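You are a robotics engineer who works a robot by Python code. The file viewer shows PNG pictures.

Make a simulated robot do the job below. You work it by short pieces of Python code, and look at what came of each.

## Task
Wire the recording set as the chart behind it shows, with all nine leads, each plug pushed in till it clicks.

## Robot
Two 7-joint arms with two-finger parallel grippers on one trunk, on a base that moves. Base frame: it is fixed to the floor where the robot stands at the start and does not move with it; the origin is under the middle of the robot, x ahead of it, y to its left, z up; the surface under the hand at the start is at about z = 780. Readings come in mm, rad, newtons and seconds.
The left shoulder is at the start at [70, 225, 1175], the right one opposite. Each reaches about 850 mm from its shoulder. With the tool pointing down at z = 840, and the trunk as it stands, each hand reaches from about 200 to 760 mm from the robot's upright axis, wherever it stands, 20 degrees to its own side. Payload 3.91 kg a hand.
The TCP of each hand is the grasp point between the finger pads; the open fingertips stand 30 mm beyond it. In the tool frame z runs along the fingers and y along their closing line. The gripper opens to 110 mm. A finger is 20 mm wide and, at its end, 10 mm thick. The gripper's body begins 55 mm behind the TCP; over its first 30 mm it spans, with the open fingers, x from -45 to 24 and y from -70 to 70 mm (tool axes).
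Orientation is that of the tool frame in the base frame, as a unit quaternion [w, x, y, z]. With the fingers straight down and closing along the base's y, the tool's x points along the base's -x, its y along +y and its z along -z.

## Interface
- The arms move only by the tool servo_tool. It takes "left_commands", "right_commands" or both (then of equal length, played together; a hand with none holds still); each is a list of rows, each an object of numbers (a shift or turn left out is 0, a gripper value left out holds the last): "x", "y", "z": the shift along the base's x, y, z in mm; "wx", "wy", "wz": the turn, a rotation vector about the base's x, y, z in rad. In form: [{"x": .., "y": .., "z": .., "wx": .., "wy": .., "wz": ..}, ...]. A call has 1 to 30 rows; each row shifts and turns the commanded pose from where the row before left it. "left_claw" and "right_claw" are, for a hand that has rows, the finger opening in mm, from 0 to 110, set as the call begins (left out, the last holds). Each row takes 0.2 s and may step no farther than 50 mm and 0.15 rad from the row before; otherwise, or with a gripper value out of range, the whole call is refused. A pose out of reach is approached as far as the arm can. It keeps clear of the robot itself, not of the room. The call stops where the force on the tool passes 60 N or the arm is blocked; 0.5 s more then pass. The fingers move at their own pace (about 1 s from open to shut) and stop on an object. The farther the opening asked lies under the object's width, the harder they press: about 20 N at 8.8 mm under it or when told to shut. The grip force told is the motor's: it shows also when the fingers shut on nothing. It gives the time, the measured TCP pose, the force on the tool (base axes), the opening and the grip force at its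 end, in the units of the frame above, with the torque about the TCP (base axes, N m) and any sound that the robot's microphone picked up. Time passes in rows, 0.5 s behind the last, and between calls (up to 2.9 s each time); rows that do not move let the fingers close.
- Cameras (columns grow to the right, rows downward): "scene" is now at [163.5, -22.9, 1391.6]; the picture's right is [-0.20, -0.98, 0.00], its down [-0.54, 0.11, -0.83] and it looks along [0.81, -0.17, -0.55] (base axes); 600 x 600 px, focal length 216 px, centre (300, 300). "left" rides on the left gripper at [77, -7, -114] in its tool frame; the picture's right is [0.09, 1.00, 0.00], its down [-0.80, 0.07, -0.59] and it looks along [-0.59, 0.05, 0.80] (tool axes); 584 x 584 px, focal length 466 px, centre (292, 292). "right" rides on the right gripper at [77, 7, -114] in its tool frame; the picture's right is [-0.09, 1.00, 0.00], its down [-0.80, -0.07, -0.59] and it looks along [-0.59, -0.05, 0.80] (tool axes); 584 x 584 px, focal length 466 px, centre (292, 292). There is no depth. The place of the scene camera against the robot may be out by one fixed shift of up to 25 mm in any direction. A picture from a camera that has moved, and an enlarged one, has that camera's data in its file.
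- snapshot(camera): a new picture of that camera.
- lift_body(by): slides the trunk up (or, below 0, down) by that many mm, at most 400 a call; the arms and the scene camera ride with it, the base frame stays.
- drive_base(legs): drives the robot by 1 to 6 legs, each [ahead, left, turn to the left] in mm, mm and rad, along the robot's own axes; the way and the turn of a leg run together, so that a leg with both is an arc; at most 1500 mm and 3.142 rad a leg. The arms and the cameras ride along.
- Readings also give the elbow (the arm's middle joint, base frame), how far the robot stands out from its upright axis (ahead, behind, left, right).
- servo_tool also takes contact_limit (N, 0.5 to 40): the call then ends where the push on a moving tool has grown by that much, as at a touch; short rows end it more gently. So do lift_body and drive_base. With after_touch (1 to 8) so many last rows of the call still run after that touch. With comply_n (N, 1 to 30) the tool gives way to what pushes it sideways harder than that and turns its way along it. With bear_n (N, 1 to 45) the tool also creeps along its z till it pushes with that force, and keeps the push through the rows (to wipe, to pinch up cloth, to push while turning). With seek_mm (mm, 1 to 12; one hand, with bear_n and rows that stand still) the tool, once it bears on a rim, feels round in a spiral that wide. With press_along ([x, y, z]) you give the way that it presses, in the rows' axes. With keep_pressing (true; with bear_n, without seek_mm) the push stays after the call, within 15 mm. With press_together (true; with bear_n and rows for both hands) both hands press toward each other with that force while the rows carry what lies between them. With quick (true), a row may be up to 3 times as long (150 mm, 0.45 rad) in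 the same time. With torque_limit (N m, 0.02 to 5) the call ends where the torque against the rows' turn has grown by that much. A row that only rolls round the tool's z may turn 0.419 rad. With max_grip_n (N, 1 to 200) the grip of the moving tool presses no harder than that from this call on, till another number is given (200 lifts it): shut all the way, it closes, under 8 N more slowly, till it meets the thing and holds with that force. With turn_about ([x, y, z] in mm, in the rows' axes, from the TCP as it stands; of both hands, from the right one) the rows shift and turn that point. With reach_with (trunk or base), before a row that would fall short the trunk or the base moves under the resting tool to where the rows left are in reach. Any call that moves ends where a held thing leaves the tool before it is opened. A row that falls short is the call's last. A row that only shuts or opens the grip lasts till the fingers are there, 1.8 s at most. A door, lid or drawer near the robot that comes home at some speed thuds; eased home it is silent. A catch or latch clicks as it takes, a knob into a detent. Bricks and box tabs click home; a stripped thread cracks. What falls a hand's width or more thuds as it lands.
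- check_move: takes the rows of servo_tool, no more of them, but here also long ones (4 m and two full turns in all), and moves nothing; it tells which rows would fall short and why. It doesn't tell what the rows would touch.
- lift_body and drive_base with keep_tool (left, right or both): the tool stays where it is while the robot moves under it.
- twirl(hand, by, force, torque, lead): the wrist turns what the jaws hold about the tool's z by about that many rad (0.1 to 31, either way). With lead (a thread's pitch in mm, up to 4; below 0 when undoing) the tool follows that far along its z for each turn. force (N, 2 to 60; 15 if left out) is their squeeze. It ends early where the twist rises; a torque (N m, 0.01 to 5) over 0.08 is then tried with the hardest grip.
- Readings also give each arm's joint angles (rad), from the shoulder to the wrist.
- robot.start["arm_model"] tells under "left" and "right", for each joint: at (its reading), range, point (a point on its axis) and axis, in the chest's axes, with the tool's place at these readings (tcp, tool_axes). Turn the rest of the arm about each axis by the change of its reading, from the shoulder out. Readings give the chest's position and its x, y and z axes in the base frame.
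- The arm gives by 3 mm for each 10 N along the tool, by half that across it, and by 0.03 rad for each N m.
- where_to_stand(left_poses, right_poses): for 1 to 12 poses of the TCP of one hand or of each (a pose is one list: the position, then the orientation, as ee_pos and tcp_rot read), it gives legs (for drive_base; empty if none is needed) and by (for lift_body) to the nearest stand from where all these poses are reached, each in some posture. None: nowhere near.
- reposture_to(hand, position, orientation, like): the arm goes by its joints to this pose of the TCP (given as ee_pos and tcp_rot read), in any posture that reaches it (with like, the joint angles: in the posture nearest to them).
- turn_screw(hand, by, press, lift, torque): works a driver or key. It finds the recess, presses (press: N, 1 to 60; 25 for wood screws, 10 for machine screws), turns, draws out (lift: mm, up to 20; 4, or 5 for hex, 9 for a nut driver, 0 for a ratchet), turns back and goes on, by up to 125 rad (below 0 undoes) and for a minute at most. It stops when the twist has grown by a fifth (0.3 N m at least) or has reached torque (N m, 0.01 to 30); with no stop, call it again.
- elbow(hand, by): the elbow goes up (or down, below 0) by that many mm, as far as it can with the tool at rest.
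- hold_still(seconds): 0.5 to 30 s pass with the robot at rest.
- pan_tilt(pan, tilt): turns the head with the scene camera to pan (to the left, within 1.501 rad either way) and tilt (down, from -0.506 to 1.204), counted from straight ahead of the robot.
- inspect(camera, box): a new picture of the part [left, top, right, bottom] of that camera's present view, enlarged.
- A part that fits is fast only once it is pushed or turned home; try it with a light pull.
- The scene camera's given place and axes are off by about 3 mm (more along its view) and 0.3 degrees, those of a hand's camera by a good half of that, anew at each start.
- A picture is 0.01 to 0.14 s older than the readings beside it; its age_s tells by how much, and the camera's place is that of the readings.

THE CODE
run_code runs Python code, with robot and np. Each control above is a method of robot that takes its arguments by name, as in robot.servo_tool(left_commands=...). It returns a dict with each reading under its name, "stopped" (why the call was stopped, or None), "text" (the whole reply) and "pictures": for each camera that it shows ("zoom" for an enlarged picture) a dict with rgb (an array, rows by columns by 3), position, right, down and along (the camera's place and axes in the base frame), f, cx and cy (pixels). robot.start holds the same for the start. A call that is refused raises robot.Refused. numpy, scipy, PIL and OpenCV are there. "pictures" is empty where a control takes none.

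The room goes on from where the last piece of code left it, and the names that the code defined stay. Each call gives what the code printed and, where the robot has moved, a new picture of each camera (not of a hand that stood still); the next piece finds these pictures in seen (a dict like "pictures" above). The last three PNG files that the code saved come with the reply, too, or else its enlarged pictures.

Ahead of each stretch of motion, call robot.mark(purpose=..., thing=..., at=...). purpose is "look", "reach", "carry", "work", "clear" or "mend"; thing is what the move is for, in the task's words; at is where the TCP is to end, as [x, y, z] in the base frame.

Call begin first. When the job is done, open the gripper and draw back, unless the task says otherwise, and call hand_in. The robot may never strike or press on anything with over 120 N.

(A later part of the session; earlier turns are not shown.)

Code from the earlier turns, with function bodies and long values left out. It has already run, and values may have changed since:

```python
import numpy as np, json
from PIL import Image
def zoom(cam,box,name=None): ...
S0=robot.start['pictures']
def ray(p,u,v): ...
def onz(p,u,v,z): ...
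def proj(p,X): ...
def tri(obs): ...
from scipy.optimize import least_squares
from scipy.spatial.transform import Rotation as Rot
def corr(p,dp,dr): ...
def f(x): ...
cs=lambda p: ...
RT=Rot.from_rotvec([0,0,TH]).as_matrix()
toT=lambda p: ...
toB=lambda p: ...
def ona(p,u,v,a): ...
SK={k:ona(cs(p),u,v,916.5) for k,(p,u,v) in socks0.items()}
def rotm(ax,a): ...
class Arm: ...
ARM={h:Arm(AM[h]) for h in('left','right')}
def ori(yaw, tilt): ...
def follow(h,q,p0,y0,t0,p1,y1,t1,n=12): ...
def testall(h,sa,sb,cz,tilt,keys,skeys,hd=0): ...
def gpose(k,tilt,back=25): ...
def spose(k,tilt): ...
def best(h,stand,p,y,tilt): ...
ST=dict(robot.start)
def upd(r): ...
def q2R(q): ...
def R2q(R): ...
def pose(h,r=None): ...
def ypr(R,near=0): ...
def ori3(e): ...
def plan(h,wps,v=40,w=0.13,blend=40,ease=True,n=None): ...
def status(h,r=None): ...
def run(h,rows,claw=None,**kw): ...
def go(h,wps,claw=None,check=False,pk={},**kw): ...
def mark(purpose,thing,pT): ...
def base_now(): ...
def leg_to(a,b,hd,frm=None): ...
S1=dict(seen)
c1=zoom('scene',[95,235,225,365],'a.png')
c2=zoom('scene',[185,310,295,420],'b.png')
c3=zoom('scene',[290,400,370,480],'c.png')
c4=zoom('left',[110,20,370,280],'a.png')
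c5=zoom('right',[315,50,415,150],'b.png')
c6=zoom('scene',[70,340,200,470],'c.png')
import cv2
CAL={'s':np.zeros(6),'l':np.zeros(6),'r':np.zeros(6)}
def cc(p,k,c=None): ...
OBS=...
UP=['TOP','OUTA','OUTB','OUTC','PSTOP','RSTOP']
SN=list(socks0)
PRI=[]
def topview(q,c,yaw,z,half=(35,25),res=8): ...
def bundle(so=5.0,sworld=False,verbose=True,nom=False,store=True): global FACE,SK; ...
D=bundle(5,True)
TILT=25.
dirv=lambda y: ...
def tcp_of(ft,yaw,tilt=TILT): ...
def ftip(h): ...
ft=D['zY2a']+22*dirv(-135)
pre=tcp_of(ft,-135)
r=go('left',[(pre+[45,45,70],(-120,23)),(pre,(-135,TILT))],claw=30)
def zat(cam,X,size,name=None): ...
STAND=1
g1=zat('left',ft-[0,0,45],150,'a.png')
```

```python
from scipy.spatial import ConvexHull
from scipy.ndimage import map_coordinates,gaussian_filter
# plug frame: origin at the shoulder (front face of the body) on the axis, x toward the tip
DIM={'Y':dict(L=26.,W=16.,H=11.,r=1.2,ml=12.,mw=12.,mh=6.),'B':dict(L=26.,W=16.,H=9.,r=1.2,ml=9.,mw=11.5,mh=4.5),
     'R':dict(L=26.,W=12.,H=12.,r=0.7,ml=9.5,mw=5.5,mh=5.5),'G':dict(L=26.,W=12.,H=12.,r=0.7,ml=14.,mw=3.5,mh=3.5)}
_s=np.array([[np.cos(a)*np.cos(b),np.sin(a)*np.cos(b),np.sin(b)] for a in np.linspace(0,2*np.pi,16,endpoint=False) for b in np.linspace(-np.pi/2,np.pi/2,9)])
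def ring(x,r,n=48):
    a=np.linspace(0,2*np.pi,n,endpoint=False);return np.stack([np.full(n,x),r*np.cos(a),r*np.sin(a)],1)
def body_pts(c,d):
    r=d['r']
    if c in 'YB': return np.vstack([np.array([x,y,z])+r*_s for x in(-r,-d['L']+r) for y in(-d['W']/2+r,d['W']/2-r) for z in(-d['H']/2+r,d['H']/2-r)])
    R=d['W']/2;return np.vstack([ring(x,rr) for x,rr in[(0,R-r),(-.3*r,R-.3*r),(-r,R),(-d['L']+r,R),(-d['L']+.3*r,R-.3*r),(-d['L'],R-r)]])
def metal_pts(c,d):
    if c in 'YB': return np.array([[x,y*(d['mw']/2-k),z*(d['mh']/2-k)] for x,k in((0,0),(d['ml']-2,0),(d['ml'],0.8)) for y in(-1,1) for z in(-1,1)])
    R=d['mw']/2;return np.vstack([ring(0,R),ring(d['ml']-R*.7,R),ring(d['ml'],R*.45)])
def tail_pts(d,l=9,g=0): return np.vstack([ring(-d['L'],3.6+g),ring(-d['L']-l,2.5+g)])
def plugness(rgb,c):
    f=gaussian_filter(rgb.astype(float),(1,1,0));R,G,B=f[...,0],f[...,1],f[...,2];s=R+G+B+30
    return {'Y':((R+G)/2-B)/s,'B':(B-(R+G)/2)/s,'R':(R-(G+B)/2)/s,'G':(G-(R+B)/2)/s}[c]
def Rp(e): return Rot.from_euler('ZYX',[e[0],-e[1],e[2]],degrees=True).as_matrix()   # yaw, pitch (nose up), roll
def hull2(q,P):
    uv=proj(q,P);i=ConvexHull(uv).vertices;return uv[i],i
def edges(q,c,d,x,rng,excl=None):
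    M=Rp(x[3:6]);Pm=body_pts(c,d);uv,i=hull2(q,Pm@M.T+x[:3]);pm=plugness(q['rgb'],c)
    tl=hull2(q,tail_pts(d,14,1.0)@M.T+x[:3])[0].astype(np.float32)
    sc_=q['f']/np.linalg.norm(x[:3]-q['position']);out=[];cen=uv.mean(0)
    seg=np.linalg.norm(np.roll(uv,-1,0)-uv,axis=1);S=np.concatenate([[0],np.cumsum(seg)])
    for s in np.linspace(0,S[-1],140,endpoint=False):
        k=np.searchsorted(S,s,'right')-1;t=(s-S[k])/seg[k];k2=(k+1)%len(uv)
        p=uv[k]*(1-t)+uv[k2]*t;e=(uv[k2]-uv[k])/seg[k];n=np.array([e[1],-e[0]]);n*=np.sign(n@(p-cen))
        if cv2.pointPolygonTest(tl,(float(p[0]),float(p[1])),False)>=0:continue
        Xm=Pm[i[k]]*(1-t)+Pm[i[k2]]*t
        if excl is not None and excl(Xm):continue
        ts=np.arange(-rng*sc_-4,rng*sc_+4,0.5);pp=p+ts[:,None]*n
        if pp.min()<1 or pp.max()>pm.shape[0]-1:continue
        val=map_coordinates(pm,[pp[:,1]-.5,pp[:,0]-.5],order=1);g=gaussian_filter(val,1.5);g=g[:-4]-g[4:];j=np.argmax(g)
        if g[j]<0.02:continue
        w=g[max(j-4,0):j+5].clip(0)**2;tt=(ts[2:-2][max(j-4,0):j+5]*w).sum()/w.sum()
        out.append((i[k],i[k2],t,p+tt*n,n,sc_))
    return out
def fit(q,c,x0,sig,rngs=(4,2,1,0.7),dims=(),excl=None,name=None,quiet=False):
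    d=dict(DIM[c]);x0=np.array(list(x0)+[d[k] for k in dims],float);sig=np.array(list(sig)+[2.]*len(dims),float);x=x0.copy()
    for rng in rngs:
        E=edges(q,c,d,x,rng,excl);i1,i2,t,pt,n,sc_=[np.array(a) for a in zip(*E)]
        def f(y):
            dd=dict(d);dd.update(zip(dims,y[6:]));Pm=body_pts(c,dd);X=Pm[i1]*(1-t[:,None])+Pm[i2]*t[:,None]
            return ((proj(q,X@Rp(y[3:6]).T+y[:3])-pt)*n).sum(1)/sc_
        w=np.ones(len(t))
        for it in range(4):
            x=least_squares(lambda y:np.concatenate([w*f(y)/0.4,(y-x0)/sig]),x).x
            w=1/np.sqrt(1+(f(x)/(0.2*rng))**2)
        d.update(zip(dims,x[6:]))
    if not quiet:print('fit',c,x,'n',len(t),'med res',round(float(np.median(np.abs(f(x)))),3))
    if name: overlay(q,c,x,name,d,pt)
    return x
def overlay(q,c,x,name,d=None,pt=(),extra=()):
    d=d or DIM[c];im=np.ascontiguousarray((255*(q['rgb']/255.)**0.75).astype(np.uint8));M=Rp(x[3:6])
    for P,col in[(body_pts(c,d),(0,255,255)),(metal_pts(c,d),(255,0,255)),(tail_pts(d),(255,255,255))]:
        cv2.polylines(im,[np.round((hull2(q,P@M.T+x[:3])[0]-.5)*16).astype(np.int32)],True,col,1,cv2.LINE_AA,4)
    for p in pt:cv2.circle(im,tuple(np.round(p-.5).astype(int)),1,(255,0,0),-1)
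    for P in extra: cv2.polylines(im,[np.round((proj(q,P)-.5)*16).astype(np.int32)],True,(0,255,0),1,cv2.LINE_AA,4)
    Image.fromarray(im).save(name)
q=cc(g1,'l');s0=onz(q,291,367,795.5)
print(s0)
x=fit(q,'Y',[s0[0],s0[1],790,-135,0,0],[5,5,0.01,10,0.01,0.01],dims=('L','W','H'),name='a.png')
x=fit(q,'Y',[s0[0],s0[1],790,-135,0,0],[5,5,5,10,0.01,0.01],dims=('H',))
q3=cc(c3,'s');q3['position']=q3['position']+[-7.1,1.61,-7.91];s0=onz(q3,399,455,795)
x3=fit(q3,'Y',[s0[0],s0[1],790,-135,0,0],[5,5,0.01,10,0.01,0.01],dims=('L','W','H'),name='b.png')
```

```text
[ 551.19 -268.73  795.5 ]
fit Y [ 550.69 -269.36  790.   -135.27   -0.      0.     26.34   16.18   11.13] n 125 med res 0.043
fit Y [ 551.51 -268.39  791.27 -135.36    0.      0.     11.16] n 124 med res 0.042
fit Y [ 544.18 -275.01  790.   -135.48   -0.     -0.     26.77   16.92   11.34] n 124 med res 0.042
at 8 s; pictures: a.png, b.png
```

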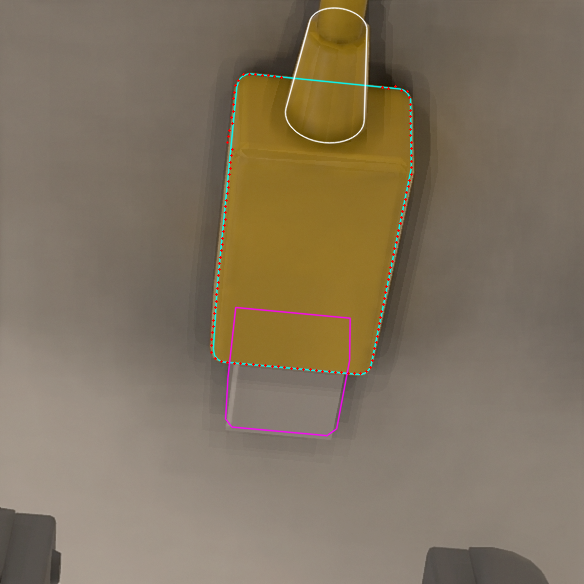

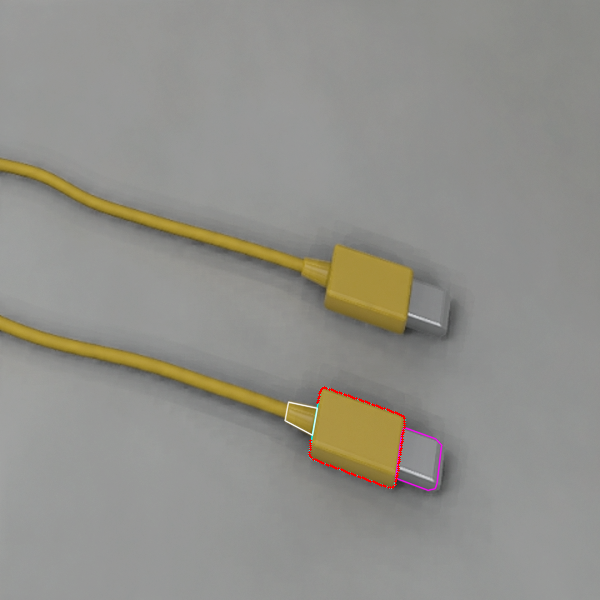

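```python
x=fit(q,'Y',[547.7,-272.4,785.5,-135.3,0,0],[5,5,0.01,10,0.01,0.01],dims=('L','W','H'))
ft=x[:3]-13*dirv(x[3]);ft[2]=795
yw=x[3]
r=go('left',[(tcp_of(ft,yw),(yw,TILT))],pk=dict(v=20))
g2=zat('left',x[:3]-10*dirv(yw),170)
r=run('left',[dict(z=-1.5)]*10,contact_limit=2.0)
print('tip centre',ftip('left'))
g3=zat('left',x[:3]-10*dirv(yw),170,'a.png')
```

```text
fit Y [ 547.94 -272.6   785.5  -135.33    0.      0.     27.04   16.66   11.56] n 126 med res 0.041
left t 9.2 pos [ 567.75 -254.52  821.  ] ypr [-135.64   25.22   -0.01] F [ 1.29  0.86 -0.4 ] M [-0.01 -0.01 -0.01] w 29.8 g 0.0 stop None
    left joints allow a turn about the tool's z of: [1.571, -2.269]
left t 11.5 pos [ 568.14 -255.02  811.4 ] ypr [-135.5    25.19   -0.16] F [-0.72 -0.67  0.9 ] M [0.04 0.01 0.02] w 29.8 g 0.1 stop stopped in row 9 (left hand): the force on the tool changed by as much as was asked; the commanded pose now lies on the row's line, as far along as the tool got
    left joints allow a turn about the tool's z of: [1.745, -2.269] | stopped in row 9 (left hand): the force on the tool changed by as much as was asked; the commanded pose now lies on the row's line, as far along as the tool got
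tip centre [ 558.97 -263.91  784.25]
at 12 s; pictures: scene, left, a.png
```

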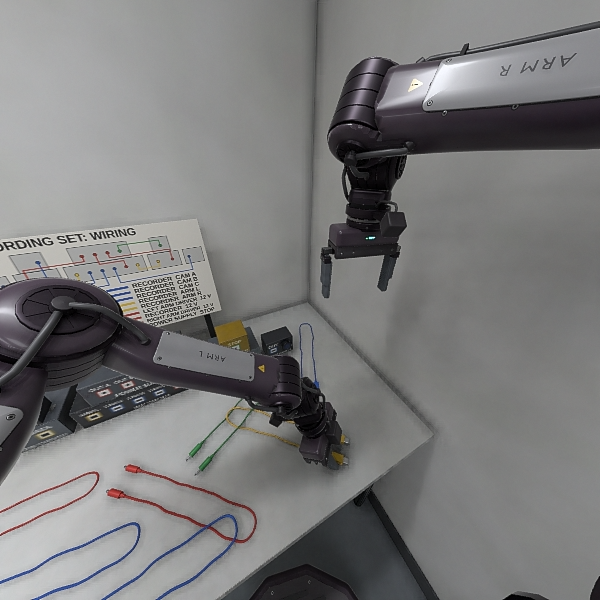

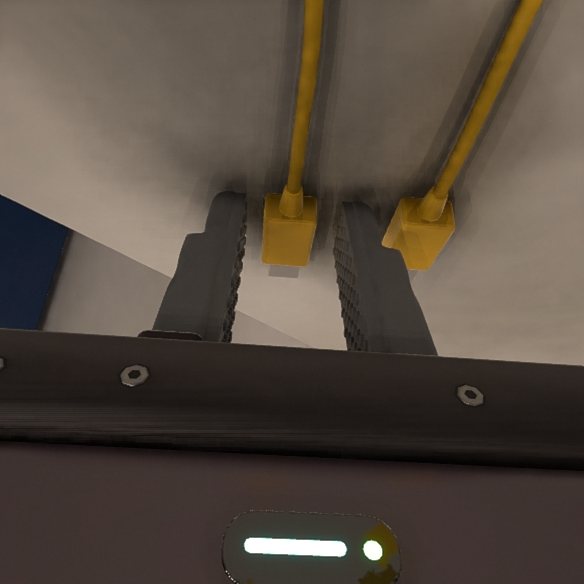

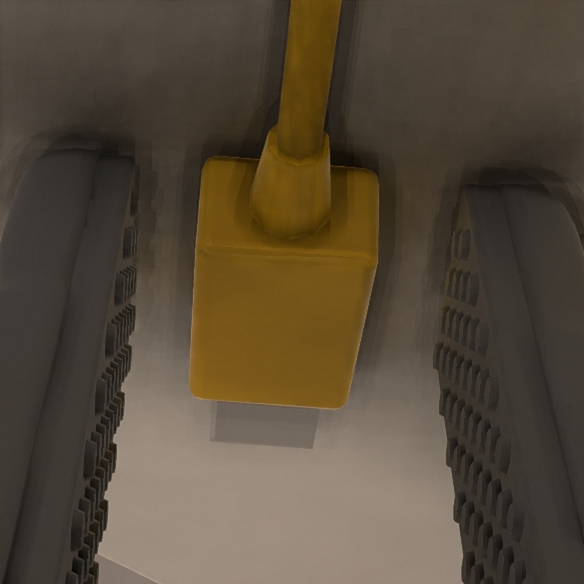

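```python
for z in (784,786,788):
    for g in (g1,g2,g3):
        x=fit(cc(g,'l'),'Y',[547.9+(z-785.5)*.63,-272.6+(z-785.5)*.73,z,-135.3,0,0],[5,5,0.01,10,0.01,0.01],dims=('L','W','H'))
p,R=pose('left');q3_=cc(g3,'l')
for nm,P in dict(a=(10,-14.9,30),b=(10,14.9,30),c=(-10,14.9,30),d=(-10,-14.9,30)).items(): print(nm,proj(q3_,p+R@np.array(P)))
print((q3_['position']-p)@R, q3_['f'])
print(robot.hold_still(seconds=0.5)['left_force'])
```

```text
fit Y [ 547.02 -273.69  784.   -135.34    0.      0.     27.3    16.83   11.69] n 126 med res 0.037
fit Y [ 545.85 -274.73  784.   -135.48    0.     -0.     27.52   17.09   11.75] n 124 med res 0.043
fit Y [ 542.92 -275.62  784.   -135.6     0.     -0.     27.64   17.32   12.12] n 125 med res 0.043
fit Y [ 548.25 -272.25  786.   -135.32    0.      0.     26.97   16.61   11.5 ] n 126 med res 0.042
fit Y [ 547.72 -272.76  786.   -135.48    0.     -0.     27.13   16.78   11.45] n 124 med res 0.035
fit Y [ 544.97 -273.45  786.   -135.59    0.     -0.     27.2    16.99   11.83] n 124 med res 0.039
fit Y [ 549.47 -270.8   788.   -135.31    0.      0.     26.65   16.39   11.32] n 125 med res 0.043
fit Y [ 549.61 -270.78  788.   -135.46    0.     -0.     26.71   16.46   11.19] n 124 med res 0.035
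fit Y [ 546.99 -271.33  788.   -135.54    0.     -0.     26.88   16.65   11.45] n 124 med res 0.044
a [168.9  157.19]
b [471.18 182.66]
c [441.68 355.72]
d [160.41 333.68]
[  76.97   -8.77 -115.3 ] 1600.4
[0.5, 0.7, 0.0]
at 12 s; pictures: scene
```

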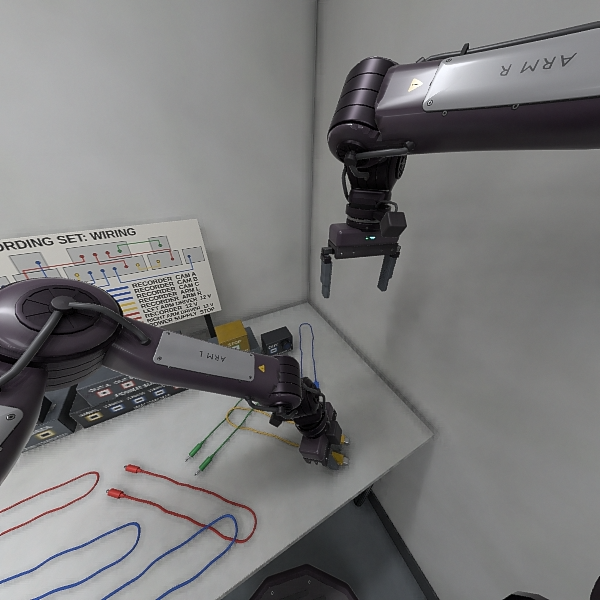

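```python
for i in range(3):
    r=upd(robot.snapshot(camera='left'));pp=r['pictures']['left']
    p,R=pose('left');print(r.get('time_s'),p,ypr(R,-135),(toT(pp['position'])-p)@R,pp['position'],pp['along'],pp['age_s'])
print(r['text'])
for g in (g1,g2,g3):print(g['position'],g['along']*1000,g['right']*1000,g['age_s'])
g4=zat('left',x[:3]-10*dirv(yw),170)
x=fit(cc(g4,'l'),'Y',[547.9,-272.6,786,-135.3,0,0],[5,5,0.01,10,0.01,0.01],dims=('L','W','H'))
```

```text
None [ 568.14 -255.02  811.4 ] [-135.5    25.19   -0.16] [  77.15   -8.71 -115.06] [ 558.4 -366.4  882.7] [-0.77 -0.43 -0.48] 0.042
None [ 568.14 -255.02  811.4 ] [-135.5    25.19   -0.16] [  77.15   -8.71 -115.06] [ 558.4 -366.4  882.7] [-0.77 -0.43 -0.48] 0.042
None [ 568.14 -255.02  811.4 ] [-135.5    25.19   -0.16] [  77.15   -8.71 -115.06] [ 558.4 -366.4  882.7] [-0.77 -0.43 -0.48] 0.042
taken
[ 550.8 -363.5  931.4] [-763.7 -431.2 -480.5] [ 509.6 -859.5  -38.7] 0.049
[ 559.9 -367.6  890.6] [-769.8 -427.1 -474.3] [ 502.  -864.1  -36.7] 0.045
[ 558.5 -366.4  882.5] [-769.8 -426.  -475.3] [ 502.9 -863.4  -40.7] 0.033
fit Y [ 545.03 -273.48  786.   -135.54    0.     -0.     27.3    16.98   11.76] n 124 med res 0.042
at 12 s; pictures: 047_zoom.png
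```

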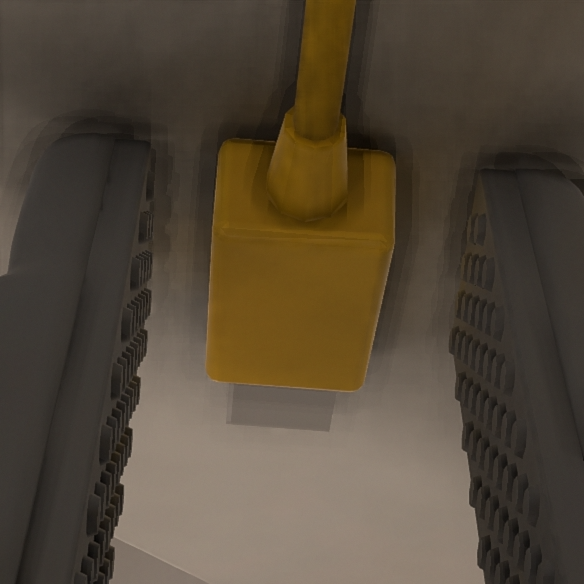

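```python
def rel(g,p,e):
    R=ori3(e);M=RT.T@np.array([g['right'],g['down'],g['along']]).T
    return (toT(g['position'])-p)@R,(R.T@M).T.ravel()*1000
np.set_printoptions(precision=1)
for g,p,e in[(S0['left'],[477.21,369.92,1180.8],[18.9,.34,-.11]),(S1['left'],[864.4,12.68,1181.4],[-15.18,.22,.07]),(g1,[559.06,-254.75,862.3],[-135.06,24.87,-.06]),(g2,[567.75,-254.52,821.],[-135.64,25.22,-.01]),(g3,[568.14,-255.02,811.4],[-135.5,25.19,-.16]),
  (S0['right'],[534.04,-35.95,1179.1],[18.9,0,0]),(S1['right'],[683.99,-354.14,1179.8],[-15.18,-.11,-.03])]:
    print(*rel(g,np.array(p),e))
np.set_printoptions(precision=2)
def fkT(h,r=None):
    r=r or ST;t,R,_,_=ARM[h].fk(np.array(r[h+'_joint angles']));C=np.array(r['chest axes']).T
    return toT(C@t+np.array(r['chest position'])),RT.T@C@R
p,R=fkT('left');print(p,ypr(R,-135))
print(ST['text'][:200]); print({k:v for k,v in ST.items() if k not in('text','arm_model','pictures')})
```

```text
[  75.8   -6.9 -116.1] [  86.8  996.3   -1.  -802.5   69.4 -592.6 -590.2   52.2  805.5]
[  78.1   -6.6 -113.9] [  87.4  996.2    2.8 -801.    71.8 -594.2 -592.2   49.7  804.3]
[  79.4   -6.9 -113. ] [  89.4  996.     0.2 -800.8   71.9 -594.6 -592.2   53.   804.1]
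[  78.5   -6.4 -113.9] [  89.6  996.    -1.8 -800.2   71.1 -595.4 -592.8   54.8  803.5]
[  77.3   -8.7 -114.9] [  90.1  995.9   -0.2 -800.6   72.3 -594.9 -592.5   53.8  803.8]
[  76.9    7.  -114.9] [ -88.   996.1    0.6 -802.4  -70.5 -592.6 -590.2  -52.7  805.5]
[  76.4    6.4 -114.5] [ -87.   996.2   -1.4 -801.5  -70.8 -593.8 -591.7  -50.6  804.6]
[ 564.19 -254.17  812.82] [-135.47   25.03    0.15]
taken
{'stopped': None, 'time_s': 11.5, 'left_ee_pos': [454.9, -425.3, 811.4], 'left_tcp_rot': [0.047, 0.952, 0.216, -0.213], 'left_force': [-0.9, -0.4, 0.9], 'left_torque': [0.04, 0.0, 0.02], 'left_width': 29.8, 'left_finger_force': 0.1, 'left_joint angles': [1.798, -0.08, -2.241, 1.644, -0.443, 0.323, 1.29], 'left_elbow': [642.1, -159.2, 1227.2], 'right_ee_pos': [531.2, -557.6, 1179.7], 'right_tcp_rot': [-0.001, 0.294, 0.956, 0.001], 'right_force': [0.5, 0.1, 0.0], 'right_torque': [-0.01, -0.02, 0.0], 'right_width': 110.0, 'right_finger_force': 0.1, 'right_joint angles': [2.653, 0.403, -2.375, 1.524, -1.464, 0.953, 2.327], 'right_elbow': [232.9, -504.5, 1415.8], 'trunk travel left (down, up)': [-670.0, 270.0], 'robot x, y, heading': [237.1, -107.3, -0.592], 'stands out': [546.0, 265.0, 286.0, 411.0], 'chest position': [241.9, -113.3, 1174.2], 'chest axes': [[0.8284, -0.5601, -0.0043], [0.5601, 0.8284, 0.0012], [0.0029, -0.0034, 1.0]], 'head pan, tilt': [-0.206, 0.583], "left joints allow a turn about the tool's z of": [1.745, -2.269], 'stopped in row 9 (left hand)': "the force on the tool changed by as much as was asked; the commanded pose now lies on the row's line, as far along as the tool got", 'taken': ''}
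at 12 s; pictures: none, as the robot has not moved
```

```python
def orth(M):
    U,_,Vt=np.linalg.svd(M);return U@Vt
MNT={'left':[np.array([77.,-7,-114]),orth(np.array([[.0887,.996,0],[-.801,.0713,-.594],[-.592,.0527,.804]]).T)],
     'right':[np.array([77.,7,-114]),orth(np.array([[-.0887,.996,0],[-.801,-.0713,-.594],[-.592,-.0527,.804]]).T)]}
MC={'left':np.zeros(6),'right':np.zeros(6)}  # mount corrections (tool axes)
def tool_est(h,g):
    p,R=pose(h);M=orth(RT.T@np.array([g['right'],g['down'],g['along']]).T)
    R2=M@MNT[h][1].T;R=orth(R+R2);p2=toT(g['position'])-R@MNT[h][0]
    return (p+p2)/2,R
def hc(h,g):
    if 'tool' not in g: g['tool']=tool_est(h,g)
    p,R=g['tool'];q=dict(g);q['position']=p+R@(MNT[h][0]+MC[h][:3])
    q['right'],q['down'],q['along']=(R@Rot.from_rotvec(MC[h][3:]).as_matrix()@MNT[h][1]).T;return q
q=hc('left',g3);p,R=g3['tool'];print(p,ypr(R,-135),p+30*R[:,2])
for nm,P in dict(a=(10,-14.9,30),b=(10,14.9,30),c=(-10,14.9,30),d=(-10,-14.9,30)).items(): print(nm,proj(q,p+R@np.array(P)))
DIM['Y'].update(L=27.1,W=16.8,H=11.6,ml=13.,mw=12.4,mh=6.2);DIM['B'].update(L=27.,W=16.8,H=9.2);DIM['R'].update(L=27,W=12.2,H=12.2);DIM['G'].update(L=27,W=12.2,H=12.2)
x=fit(q,'Y',[547,-272.8,785.8,-135.3,0,0],[5,5,5,10,0.01,0.01],name='a.png')
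f_=p+30*R[:,2];print('shoulder from finger tip centre',(x[:3]-f_)@Rp([x[3],0,0]))
```

```text
[ 567.81 -254.22  811.77] [-135.45   25.21   -0.17] [ 558.64 -263.12  784.63]
a [150.45 160.57]
b [455.17 185.65]
c [426.93 359.64]
d [143.55 337.98]
fit Y [ 546.44 -273.15  786.38 -135.62    0.     -0.  ] n 124 med res 0.039
shoulder from finger tip centre [15.73 -1.36  1.75]
at 12 s; pictures: a.png
```

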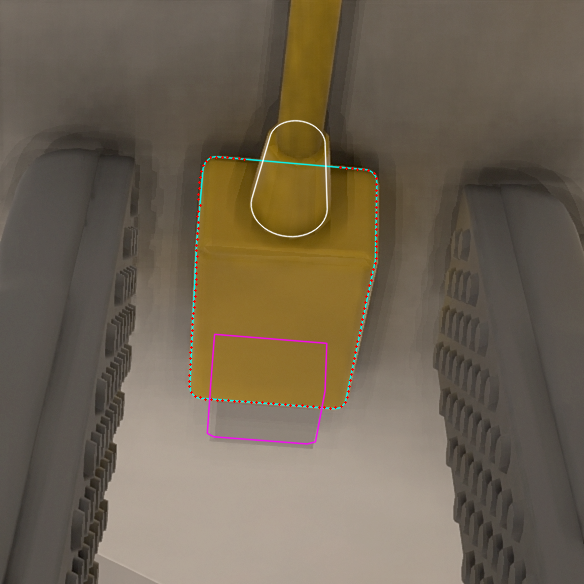

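```python
def row(d,rv=(0,0,0)):
    d=toB(np.array(d,float));rv=toB(np.array(rv,float))
    return dict(x=float(d[0]),y=float(d[1]),z=float(d[2]),wx=float(rv[0]),wy=float(rv[1]),wz=float(rv[2]))
Z0=dict(x=0.)
d=Rp([x[3],0,0])@np.array([2.5,-1.3,0.6])
r=run('left',[row(d)]+[Z0]*4,claw=0)
h1=zat('left',x[:3]-10*dirv(yw),170)
q=hc('left',h1);p,R=h1['tool']
x=fit(q,'Y',x,[5,5,5,10,10,5],name='a.png');print('shoulder from tip centre',(x[:3]-p-30*R[:,2])@Rp([x[3],0,0]))
def sock_pre(k,c,gap,sh=13.): return tcp_of(SK[k]-[gap+DIM[c]['ml']+sh,0,0],0)
for k in SK: SK[k]=np.array([912.,SK[k][1]*1.003,886. if k in UP else 816.])
pre=sock_pre('RDATA','Y',22)
wps=[(pose('left')[0]+[5,8,70],(-128,TILT)),([720,-125,915],(-35,TILT)),(pre+[-35,0,22],(-3,TILT)),(pre,(0,TILT))]
r=go('left',wps,check=True)
```

```text
left t 13.1 pos [ 565.83 -254.75  811.7 ] ypr [-135.47   25.17   -0.28] F [-0.57 -0.51 -0.2 ] M [0.01 0.   0.03] w 16.0 g 20.0 stop None
    left joints allow a turn about the tool's z of: [1.745, -2.269]
fit Y [ 546.87 -272.92  785.75 -135.58    0.2    -0.58] n 124 med res 0.075
shoulder from tip centre [13.59 -0.37  1.04]
22 every row is in reach
at 13 s; pictures: scene, left, a.png
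```

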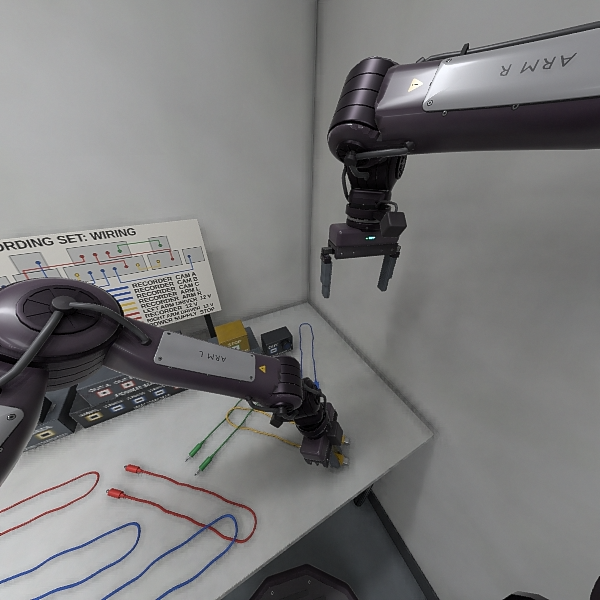

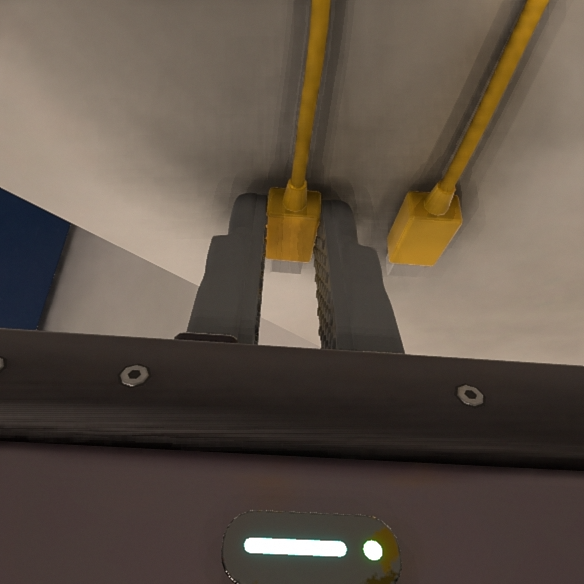

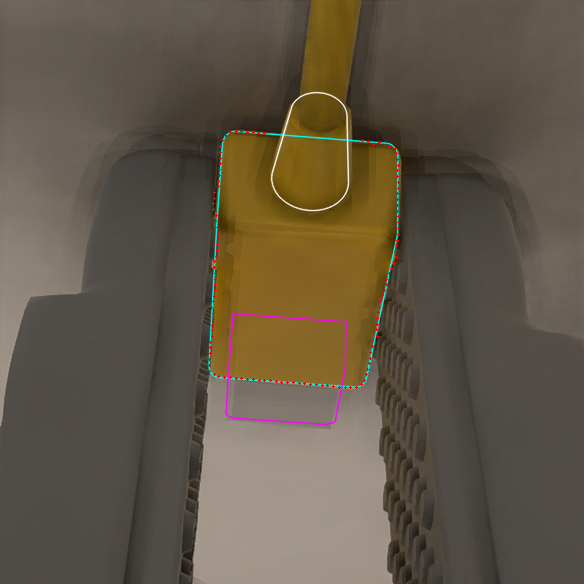

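```python
def to_tool(x,tool): p,R=tool;return (x[:3]-p)@R,R.T@Rp(x[3:6])
def from_tool(G,tool,near=0):
    p,R=tool;y,pt,ro=Rot.from_matrix(R@G[1]).as_euler('ZYX',degrees=True);y+=360*np.round((near-y)/360);return np.concatenate([p+R@G[0],[y,-pt,ro]])
GR=to_tool(x,h1['tool'])
mark('carry','right yellow lead, plug to RIGHT ARM DRIVER DATA',pre+[35,0,0])
r=go('left',wps)
k1=zat('left',SK['RDATA']-[20,0,0],190,'a.png')
```

```text
left t 18.0 pos [849.24 -94.94 842.3 ] ypr [-0.07 25.1   0.45] F [ 0.09  0.66 -0.3 ] M [-0.   -0.02 -0.03] w 16.0 g 19.9 stop None
    left joints allow a turn about the tool's z of: [6.283, -0.175]
at 18 s; pictures: scene, left, a.png
```

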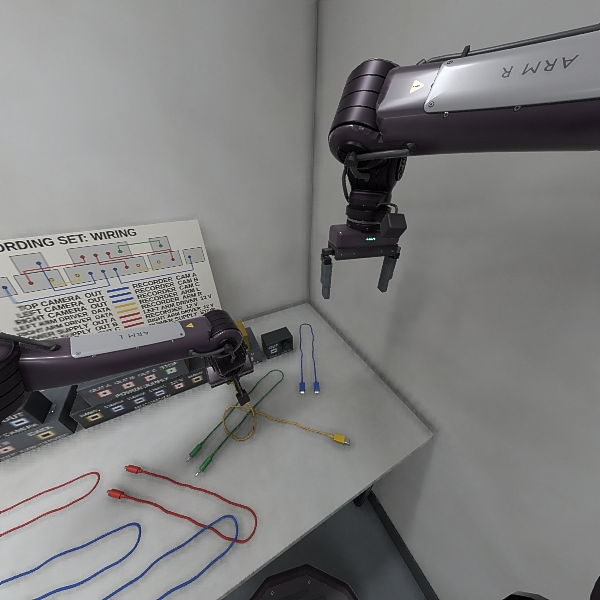

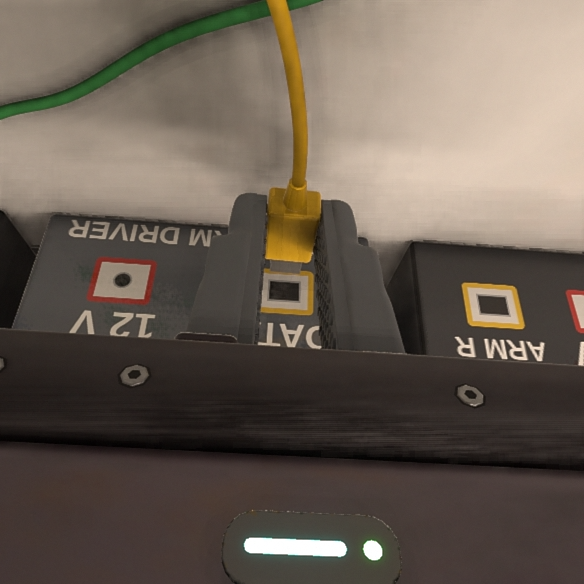

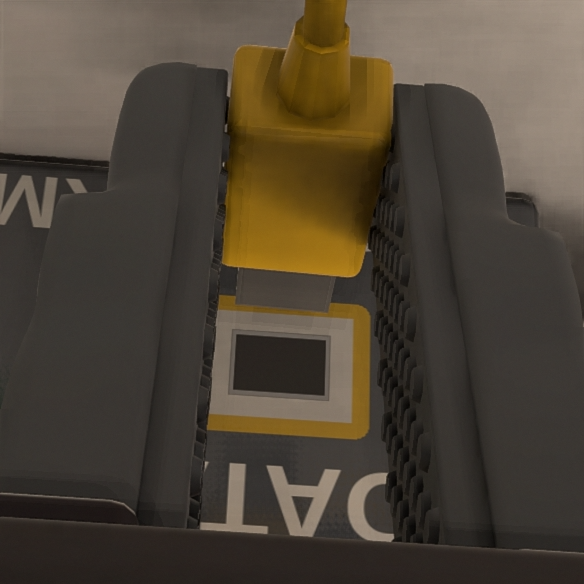

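```python
q=hc('left',k1);x=fit(q,'Y',from_tool(GR,k1['tool']),[1,1,1,3,3,3],rngs=(2,1,.7));print('pred',from_tool(GR,k1['tool']))
k2=zoom('left',[30,190,190,350],'a.png');k3=zoom('left',[400,220,560,380],'b.png')
def faceview(q,a,b,z,half=(30,20),res=10):
    X,Y=np.meshgrid(np.arange(-half[0]*res,half[0]*res)/res+.5/res,np.arange(-half[1]*res,half[1]*res)/res+.5/res)
    P=np.stack([np.full(X.shape,a),b-X,z-Y],-1)
    uv=proj(q,P.reshape(-1,3)).reshape(*X.shape,2).astype(np.float32)
    return cv2.remap(q['rgb'],uv[...,0]-0.5,uv[...,1]-0.5,cv2.INTER_LINEAR)
def onA(q,u,v,a):
    o,d=ray(q,u,v);return o+d*(a-o[0])/d[0]
print(k1['tool'][0],q['position'])
```

```text
fit Y [875.85 -94.96 816.95  -0.07   0.55   0.91] n 124 med res 0.071
pred [875.74 -94.99 816.8    0.11   0.15   0.  ]
[849.42 -94.84 842.95] [ 731.34 -102.56  913.45]
at 18 s; pictures: a.png, b.png
```

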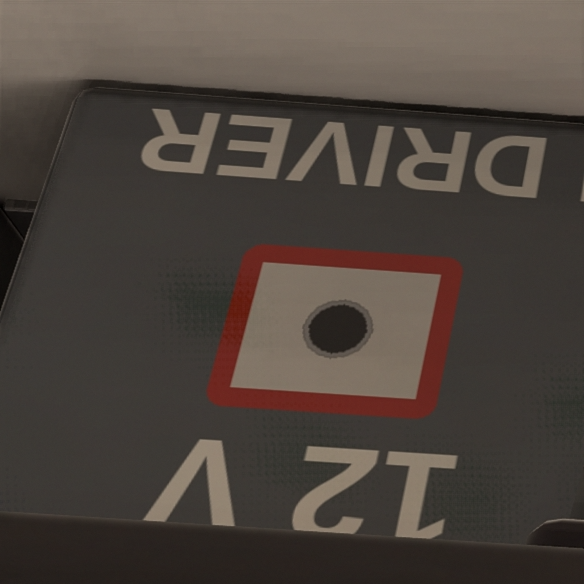

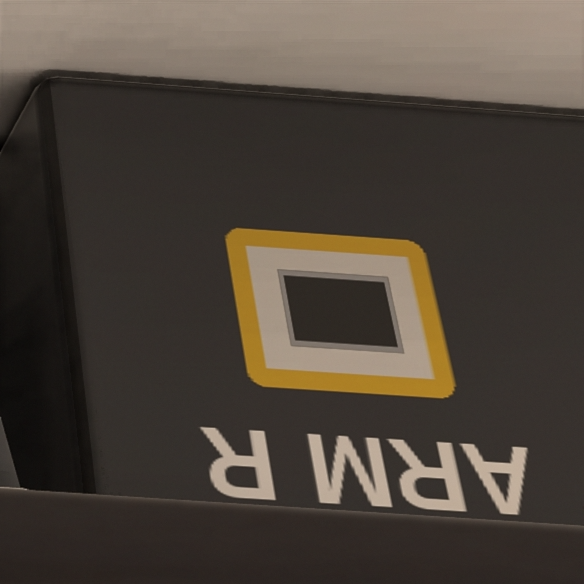

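```python
for g in(k2,k3):g['tool']=k1['tool']
q2,q3=hc('left',k2),hc('left',k3)
for qq,u,v in[(q2,100,82),(q2,570,116),(q3,60,69),(q3,570,108)]:print(onz(qq,u,v,780))
for a in(912,914,916,918,920):
    A=np.array([onA(q2,u,v,a) for u,v in[(263,262),(441,275),(416,399),(230,387)]])
    B=np.array([onA(q3,u,v,a) for u,v in[(246,246),(409,258),(435,379),(265,368)]])
    C=np.array([onA(q3,u,v,a) for u,v in[(283,275),(385,282),(398,347),(295,341)]])
    E=np.array([onA(q,u,v,a) for u,v in[(236,335),(326,341),(325,396),(233,390)]])
    sz=lambda A:np.array([(A[1,1]+A[2,1]-A[0,1]-A[3,1])/2,(A[2,2]+A[3,2]-A[0,2]-A[1,2])/2])
    print(a,'R12',A.mean(0)[1:],sz(A),'ARMR',B.mean(0)[1:],sz(B),sz(C),'RDATA',E.mean(0)[1:],sz(E),'spacing',E.mean(0)[1]-A.mean(0)[1],B.mean(0)[1]-E.mean(0)[1])
M=Rp(x[3:6]);print('metal corners',[proj(q,x[:3]+M@np.array(P)) for P in[(12,-6.2,3.1),(12,6.2,3.1)]])
overlay(q,'Y',x,'a.png')
```

```text
[ 914.36 -202.    780.  ]
[ 914.12 -142.15  780.  ]
[914.06 -30.45 780.  ]
[914.27  40.68 780.  ]
912 R12 [-164.33  815.08] [21.24 17.04] ARMR [  0.74 815.23] [21.28 16.92] [13.12  9.13] RDATA [-94.13 815.14] [13.12  9.  ] spacing 70.20875328064699 94.86978896317395
914 R12 [-165.02  813.99] [21.47 17.23] ARMR [  1.89 814.15] [21.52 17.11] [13.27  9.23] RDATA [-94.03 814.05] [13.26  9.1 ] spacing 70.98602042930871 95.92007353476843
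916 R12 [-165.7  812.9] [21.71 17.42] ARMR [  3.03 813.06] [21.75 17.3 ] [13.42  9.33] RDATA [-93.94 812.96] [13.41  9.2 ] spacing 71.7632875779704 96.97035810636292
918 R12 [-166.39  811.81] [21.94 17.61] ARMR [  4.18 811.97] [21.99 17.49] [13.56  9.43] RDATA [-93.85 811.88] [13.55  9.3 ] spacing 72.54055472663215 98.02064267795737
920 R12 [-167.07  810.72] [22.18 17.8 ] ARMR [  5.32 810.88] [22.22 17.67] [13.71  9.53] RDATA [-93.75 810.79] [13.7  9.4] spacing 73.3178218752939 99.07092724955183
metal corners [array([235.75, 305.16]), array([332.84, 313.27])]
at 18 s; pictures: a.png
```

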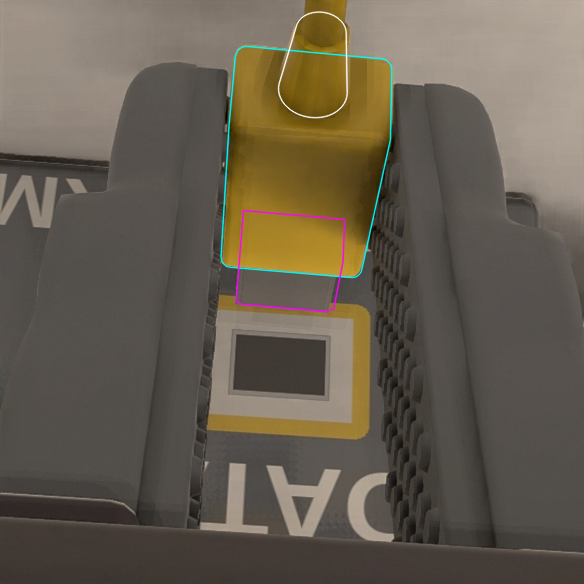

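```python
mark('work','right yellow lead, plug into RIGHT ARM DRIVER DATA',k1['tool'][0]+[36.5,0.9,-2])
rv=np.radians([-0.5,0.3,0])
tipoff=x[:3]+M@[12,0,0]-k1['tool'][0]
d=np.array([20,0.85,-2.0])-np.cross(rv,tipoff)
r=run('left',[row([d[0]*.3,d[1]*.5,d[2]*.5],rv*.5),row([d[0]*.45,d[1]*.5,d[2]*.5],rv*.5),row([d[0]*.25,0,0])])
k4=zat('left',SK['RDATA']-[10,0,0],190,'a.png')
r=run('left',[row([1.5,0,0])]*14,contact_limit=12)
k5=zat('left',SK['RDATA']-[10,0,0],190,'b.png')
```

```text
left t 18.9 pos [870.02 -95.11 840.6 ] ypr [ 0.17 24.96 -0.1 ] F [-0.32  0.31  0.6 ] M [ 0.01 -0.02  0.04] w 16.0 g 19.9 stop None
    left joints allow a turn about the tool's z of: [6.283, -0.524]
left t 22.3 pos [884.3  -93.92 842.7 ] ypr [ 0.19 24.1  -0.01] F [-1.68  0.27 -1.5 ] M [0.01 0.07 0.02] w 16.0 g 19.6 stop stopped in row 14 (left hand): the force on the tool changed by as much as was asked; the commanded pose now lies on the row's line, as far along as the tool got
    left joints allow a turn about the tool's z of: [6.283, -3.491] | stopped in row 14 (left hand): the force on the tool changed by as much as was asked; the commanded pose now lies on the row's line, as far along as the tool got
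at 22 s; pictures: scene, left, a.png, b.png
```

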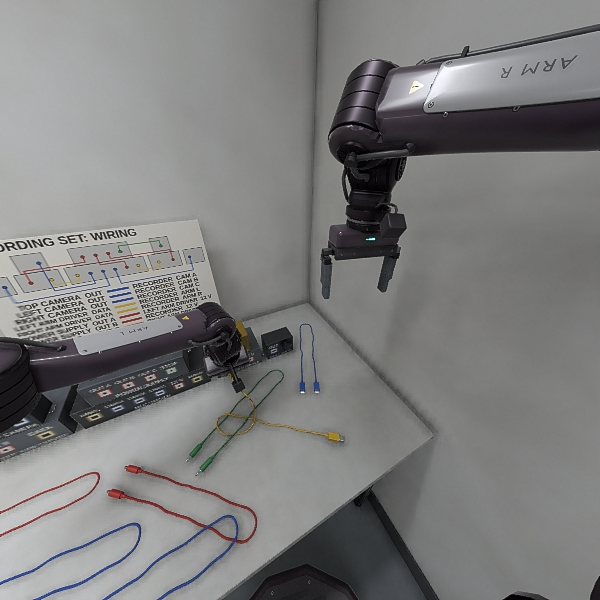

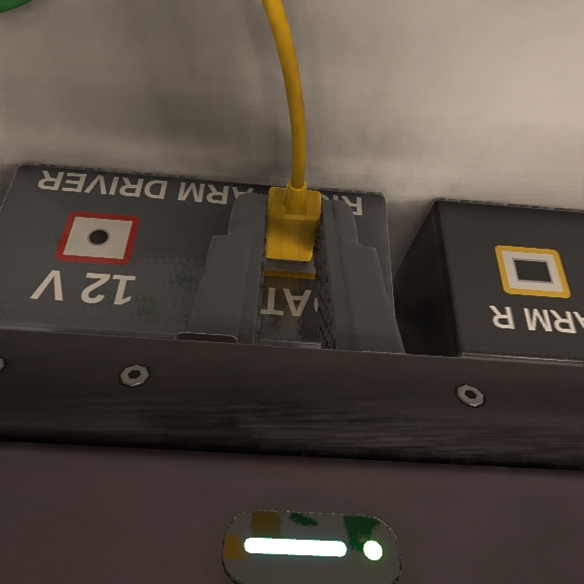

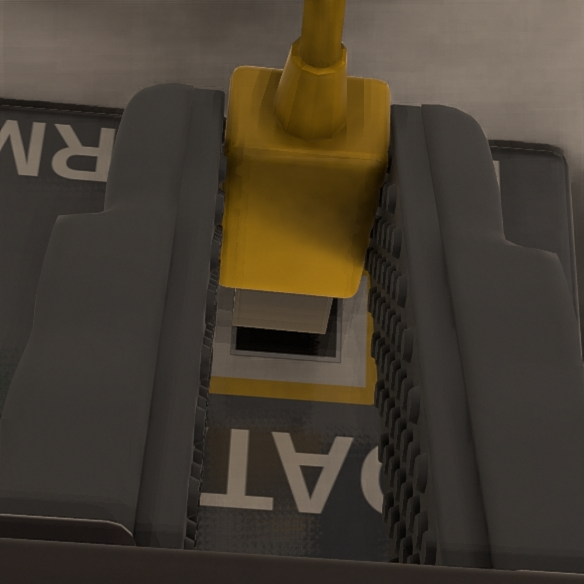

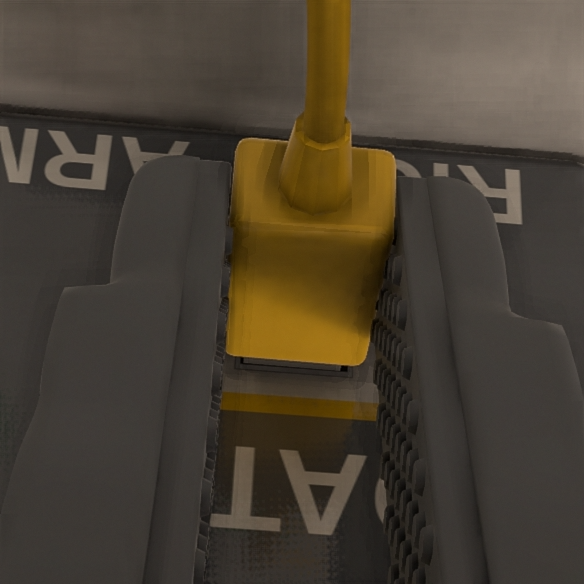

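```python
k6=zoom('left',[470,205,584,319],'b.png');k6['tool']=tool_est('left',k5)
for g in(k4,k5):
    if g is k4: ST_=dict(ST)
q=hc('left',k5);x=fit(q,'Y',from_tool(GR,k5['tool']),[1,1,1,3,3,3],rngs=(2,1,.7),name='a.png');print('pred',from_tool(GR,k5['tool']))
def find_plate(q,a,b,z,name=None):
    im=faceview(q,a,b,z,(18,15),12);g=gaussian_filter(im.astype(float).min(2),1.0)
    if name:Image.fromarray(im).save(name)
    thr=0.6*np.percentile(g,92);m=(g>thr).astype(np.uint8)
    cs_,_=cv2.findContours(m,cv2.RETR_EXTERNAL,cv2.CHAIN_APPROX_NONE)
    c=max(cs_,key=lambda c:cv2.contourArea(cv2.convexHull(c)));(u,v),(w,h),an=cv2.minAreaRect(c)
    if w<h:w,h=h,w
    return b-((u+.5)/12-18),z-((v+.5)/12-15),(w+1)/12,(h+1)/12
k7=zoom('left',[40,170,180,310]);k7['tool']=k5['tool']
for a in(910,912,914):print(a,np.array(find_plate(hc('left',k6),a,1,815)),np.array(find_plate(hc('left',k7),a,-164,815)))
```

```text
fit Y [909.63 -93.35 815.35   0.38  -1.96  -0.1 ] n 124 med res 0.067
pred [909.79 -93.51 815.64   0.09  -0.75  -0.36]
910 [ -0.17 817.08  20.83  16.83] [-162.46  817.     20.92   16.83]
912 [  1.25 815.71  21.17  17.08] [-163.33  815.62   21.17   17.08]
914 [  2.63 814.33  21.42  17.33] [-164.17  814.25   21.5    17.33]
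at 22 s; pictures: b.png, a.png
```

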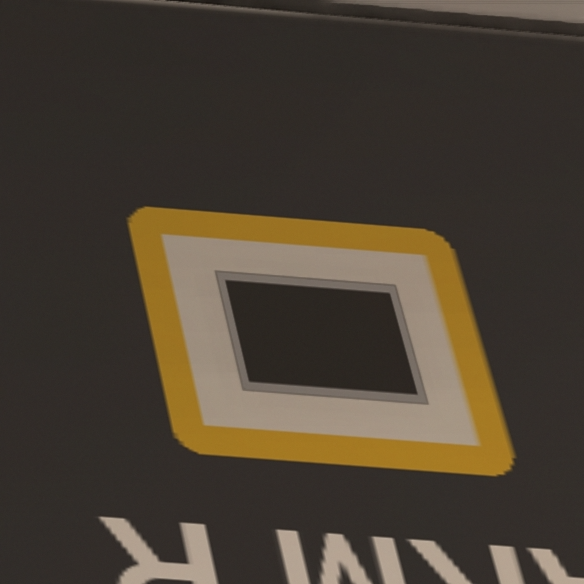

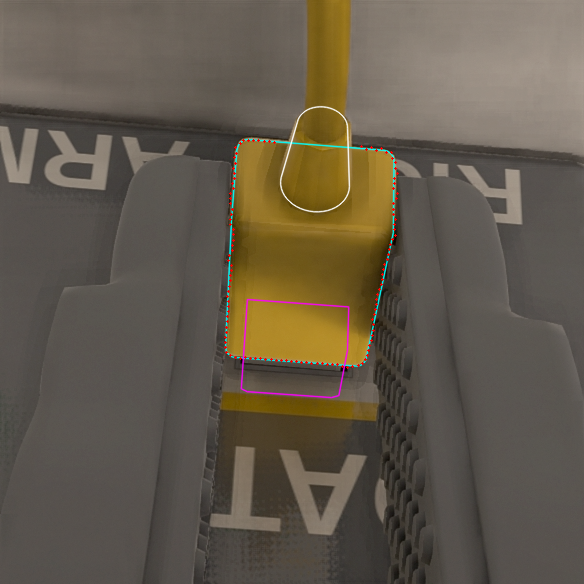

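```python
r=run('left',[row([1.2,0,-0.25],[0,-0.004,0])]*5+[row([1.0,0,0])]*6,contact_limit=24)
print(r['text'])
k5=zat('left',SK['RDATA']-[10,0,0],190)
q=hc('left',k5);x=fit(q,'Y',from_tool(GR,k5['tool']),[2,1,2,3,3,3],rngs=(2,1,.7),name='a.png');print('pred',from_tool(GR,k5['tool']))
```

```text
left t 24.7 pos [887.97 -94.15 841.7 ] ypr [-0.09 24.45  0.11] F [-15.78   4.11   1.6 ] M [0.07 0.29 0.1 ] w 16.0 g 19.7 stop None
    left joints allow a turn about the tool's z of: [6.109, -3.491] | heard: snap
time_s: 24.7
left_ee_pos: [809.6, -376.7, 841.7]
left_tcp_rot: [0.209, 0.161, 0.964, -0.034]
left_force: [-13.6, 9.0, 1.6]
left_torque: [0.16, 0.25, 0.1]
left_width: 16.0
left_finger_force: 19.7
left_joint angles: [1.573, 0.302, -1.883, 1.281, -1.136, -0.318, 2.808]
left_elbow: [706.0, -66.9, 1171.4]
right_ee_pos: [530.4, -556.5, 1180.8]
right_tcp_rot: [0.001, 0.293, 0.956, 0.002]
right_force: [-0.4, 0.0, -0.2]
right_torque: [-0.05, 0.02, 0.0]
right_width: 110.0
right_finger_force: 0.2
right_joint angles: [2.648, 0.405, -2.375, 1.524, -1.459, 0.948, 2.33]
right_elbow: [234.1, -505.2, 1417.1]
left joints allow a turn about the tool's z of: [6.109, -3.491]
trunk travel left (down, up): [-672.0, 268.0]
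robot x, y, heading: [237.1, -107.3, -0.592]
stands out: [648.0, 265.0, 372.0, 411.0]
chest position: [240.5, -112.1, 1177.2]
chest axes: [[0.8285, -0.56, -0.0016], [0.56, 0.8285, 0.0007], [0.0009, -0.0015, 1.0]]
head pan, tilt: [-0.206, 0.583]
heard: snap
fit Y [914.04 -93.96 815.27   0.34  -1.65   0.23] n 124 med res 0.088
pred [914.39 -94.18 815.45  -0.09  -0.45  -0.23]
at 25 s; pictures: scene, left, a.png
```

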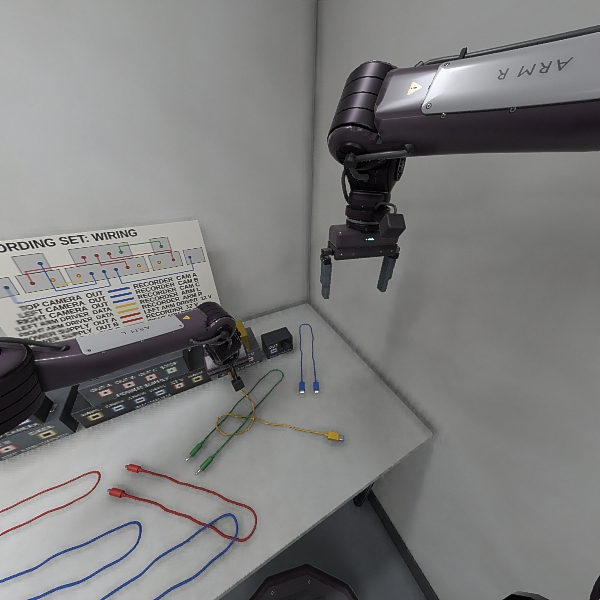

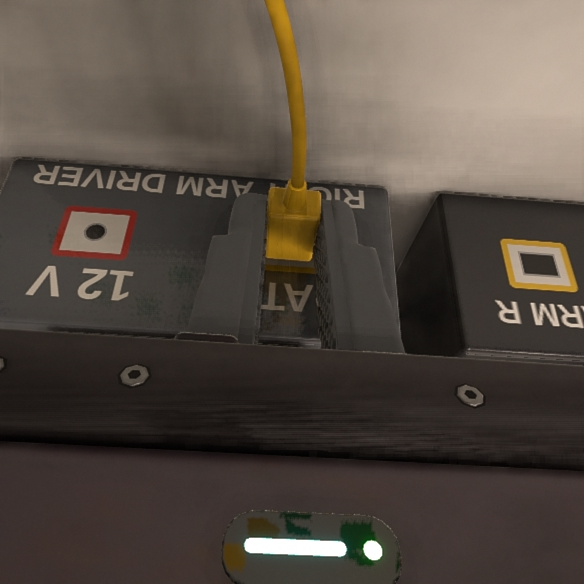

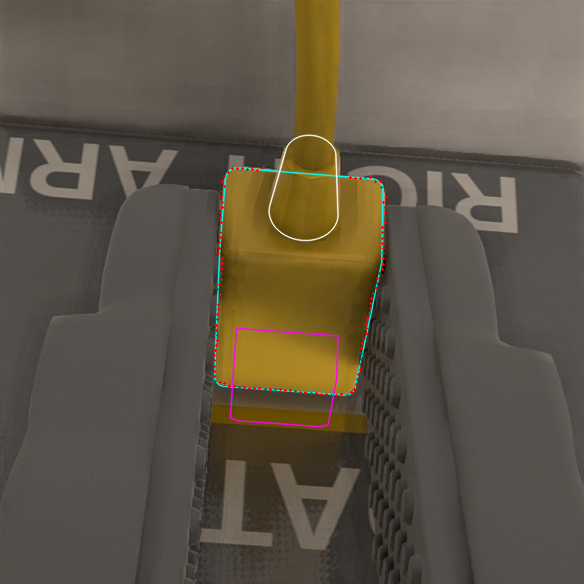

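```python
r=run('left',[row([-4,0,0.3]),row([-4,0,0.3]),row([-1.5,0,0]),Z0,Z0])
k5=zat('left',SK['RDATA']-[10,0,0],190)
q=hc('left',k5);x=fit(q,'Y',from_tool(GR,k5['tool']),[2,1,2,3,3,3],rngs=(2,1,.7),name='a.png')
k7=zoom('left',[40,170,180,310]);k7['tool']=k5['tool'];k6=zoom('left',[470,205,584,319]);k6['tool']=k5['tool']
for a in(911,913):print(a,np.array(find_plate(hc('left',k6),a,1,815)),np.array(find_plate(hc('left',k7),a,-164,815)))
c3=zoom('scene',[180,350,370,500],'b.png')
```

```text
left t 25.8 pos [887.65 -94.15 841.3 ] ypr [ 0.04 25.18 -0.03] F [-1.49  0.34 -3.1 ] M [ 0.02  0.11 -0.05] w 16.0 g 19.7 stop None
    left joints allow a turn about the tool's z of: [6.283, -3.491]
fit Y [913.87 -93.77 814.71   0.34  -0.91  -0.18] n 124 med res 0.069
911 [ -0.04 816.04  20.92  16.92] [-163.17  816.04   21.     16.92]
913 [  1.38 814.71  21.25  17.08] [-164.08  814.67   21.33   17.17]
at 26 s; pictures: scene, a.png, b.png
```

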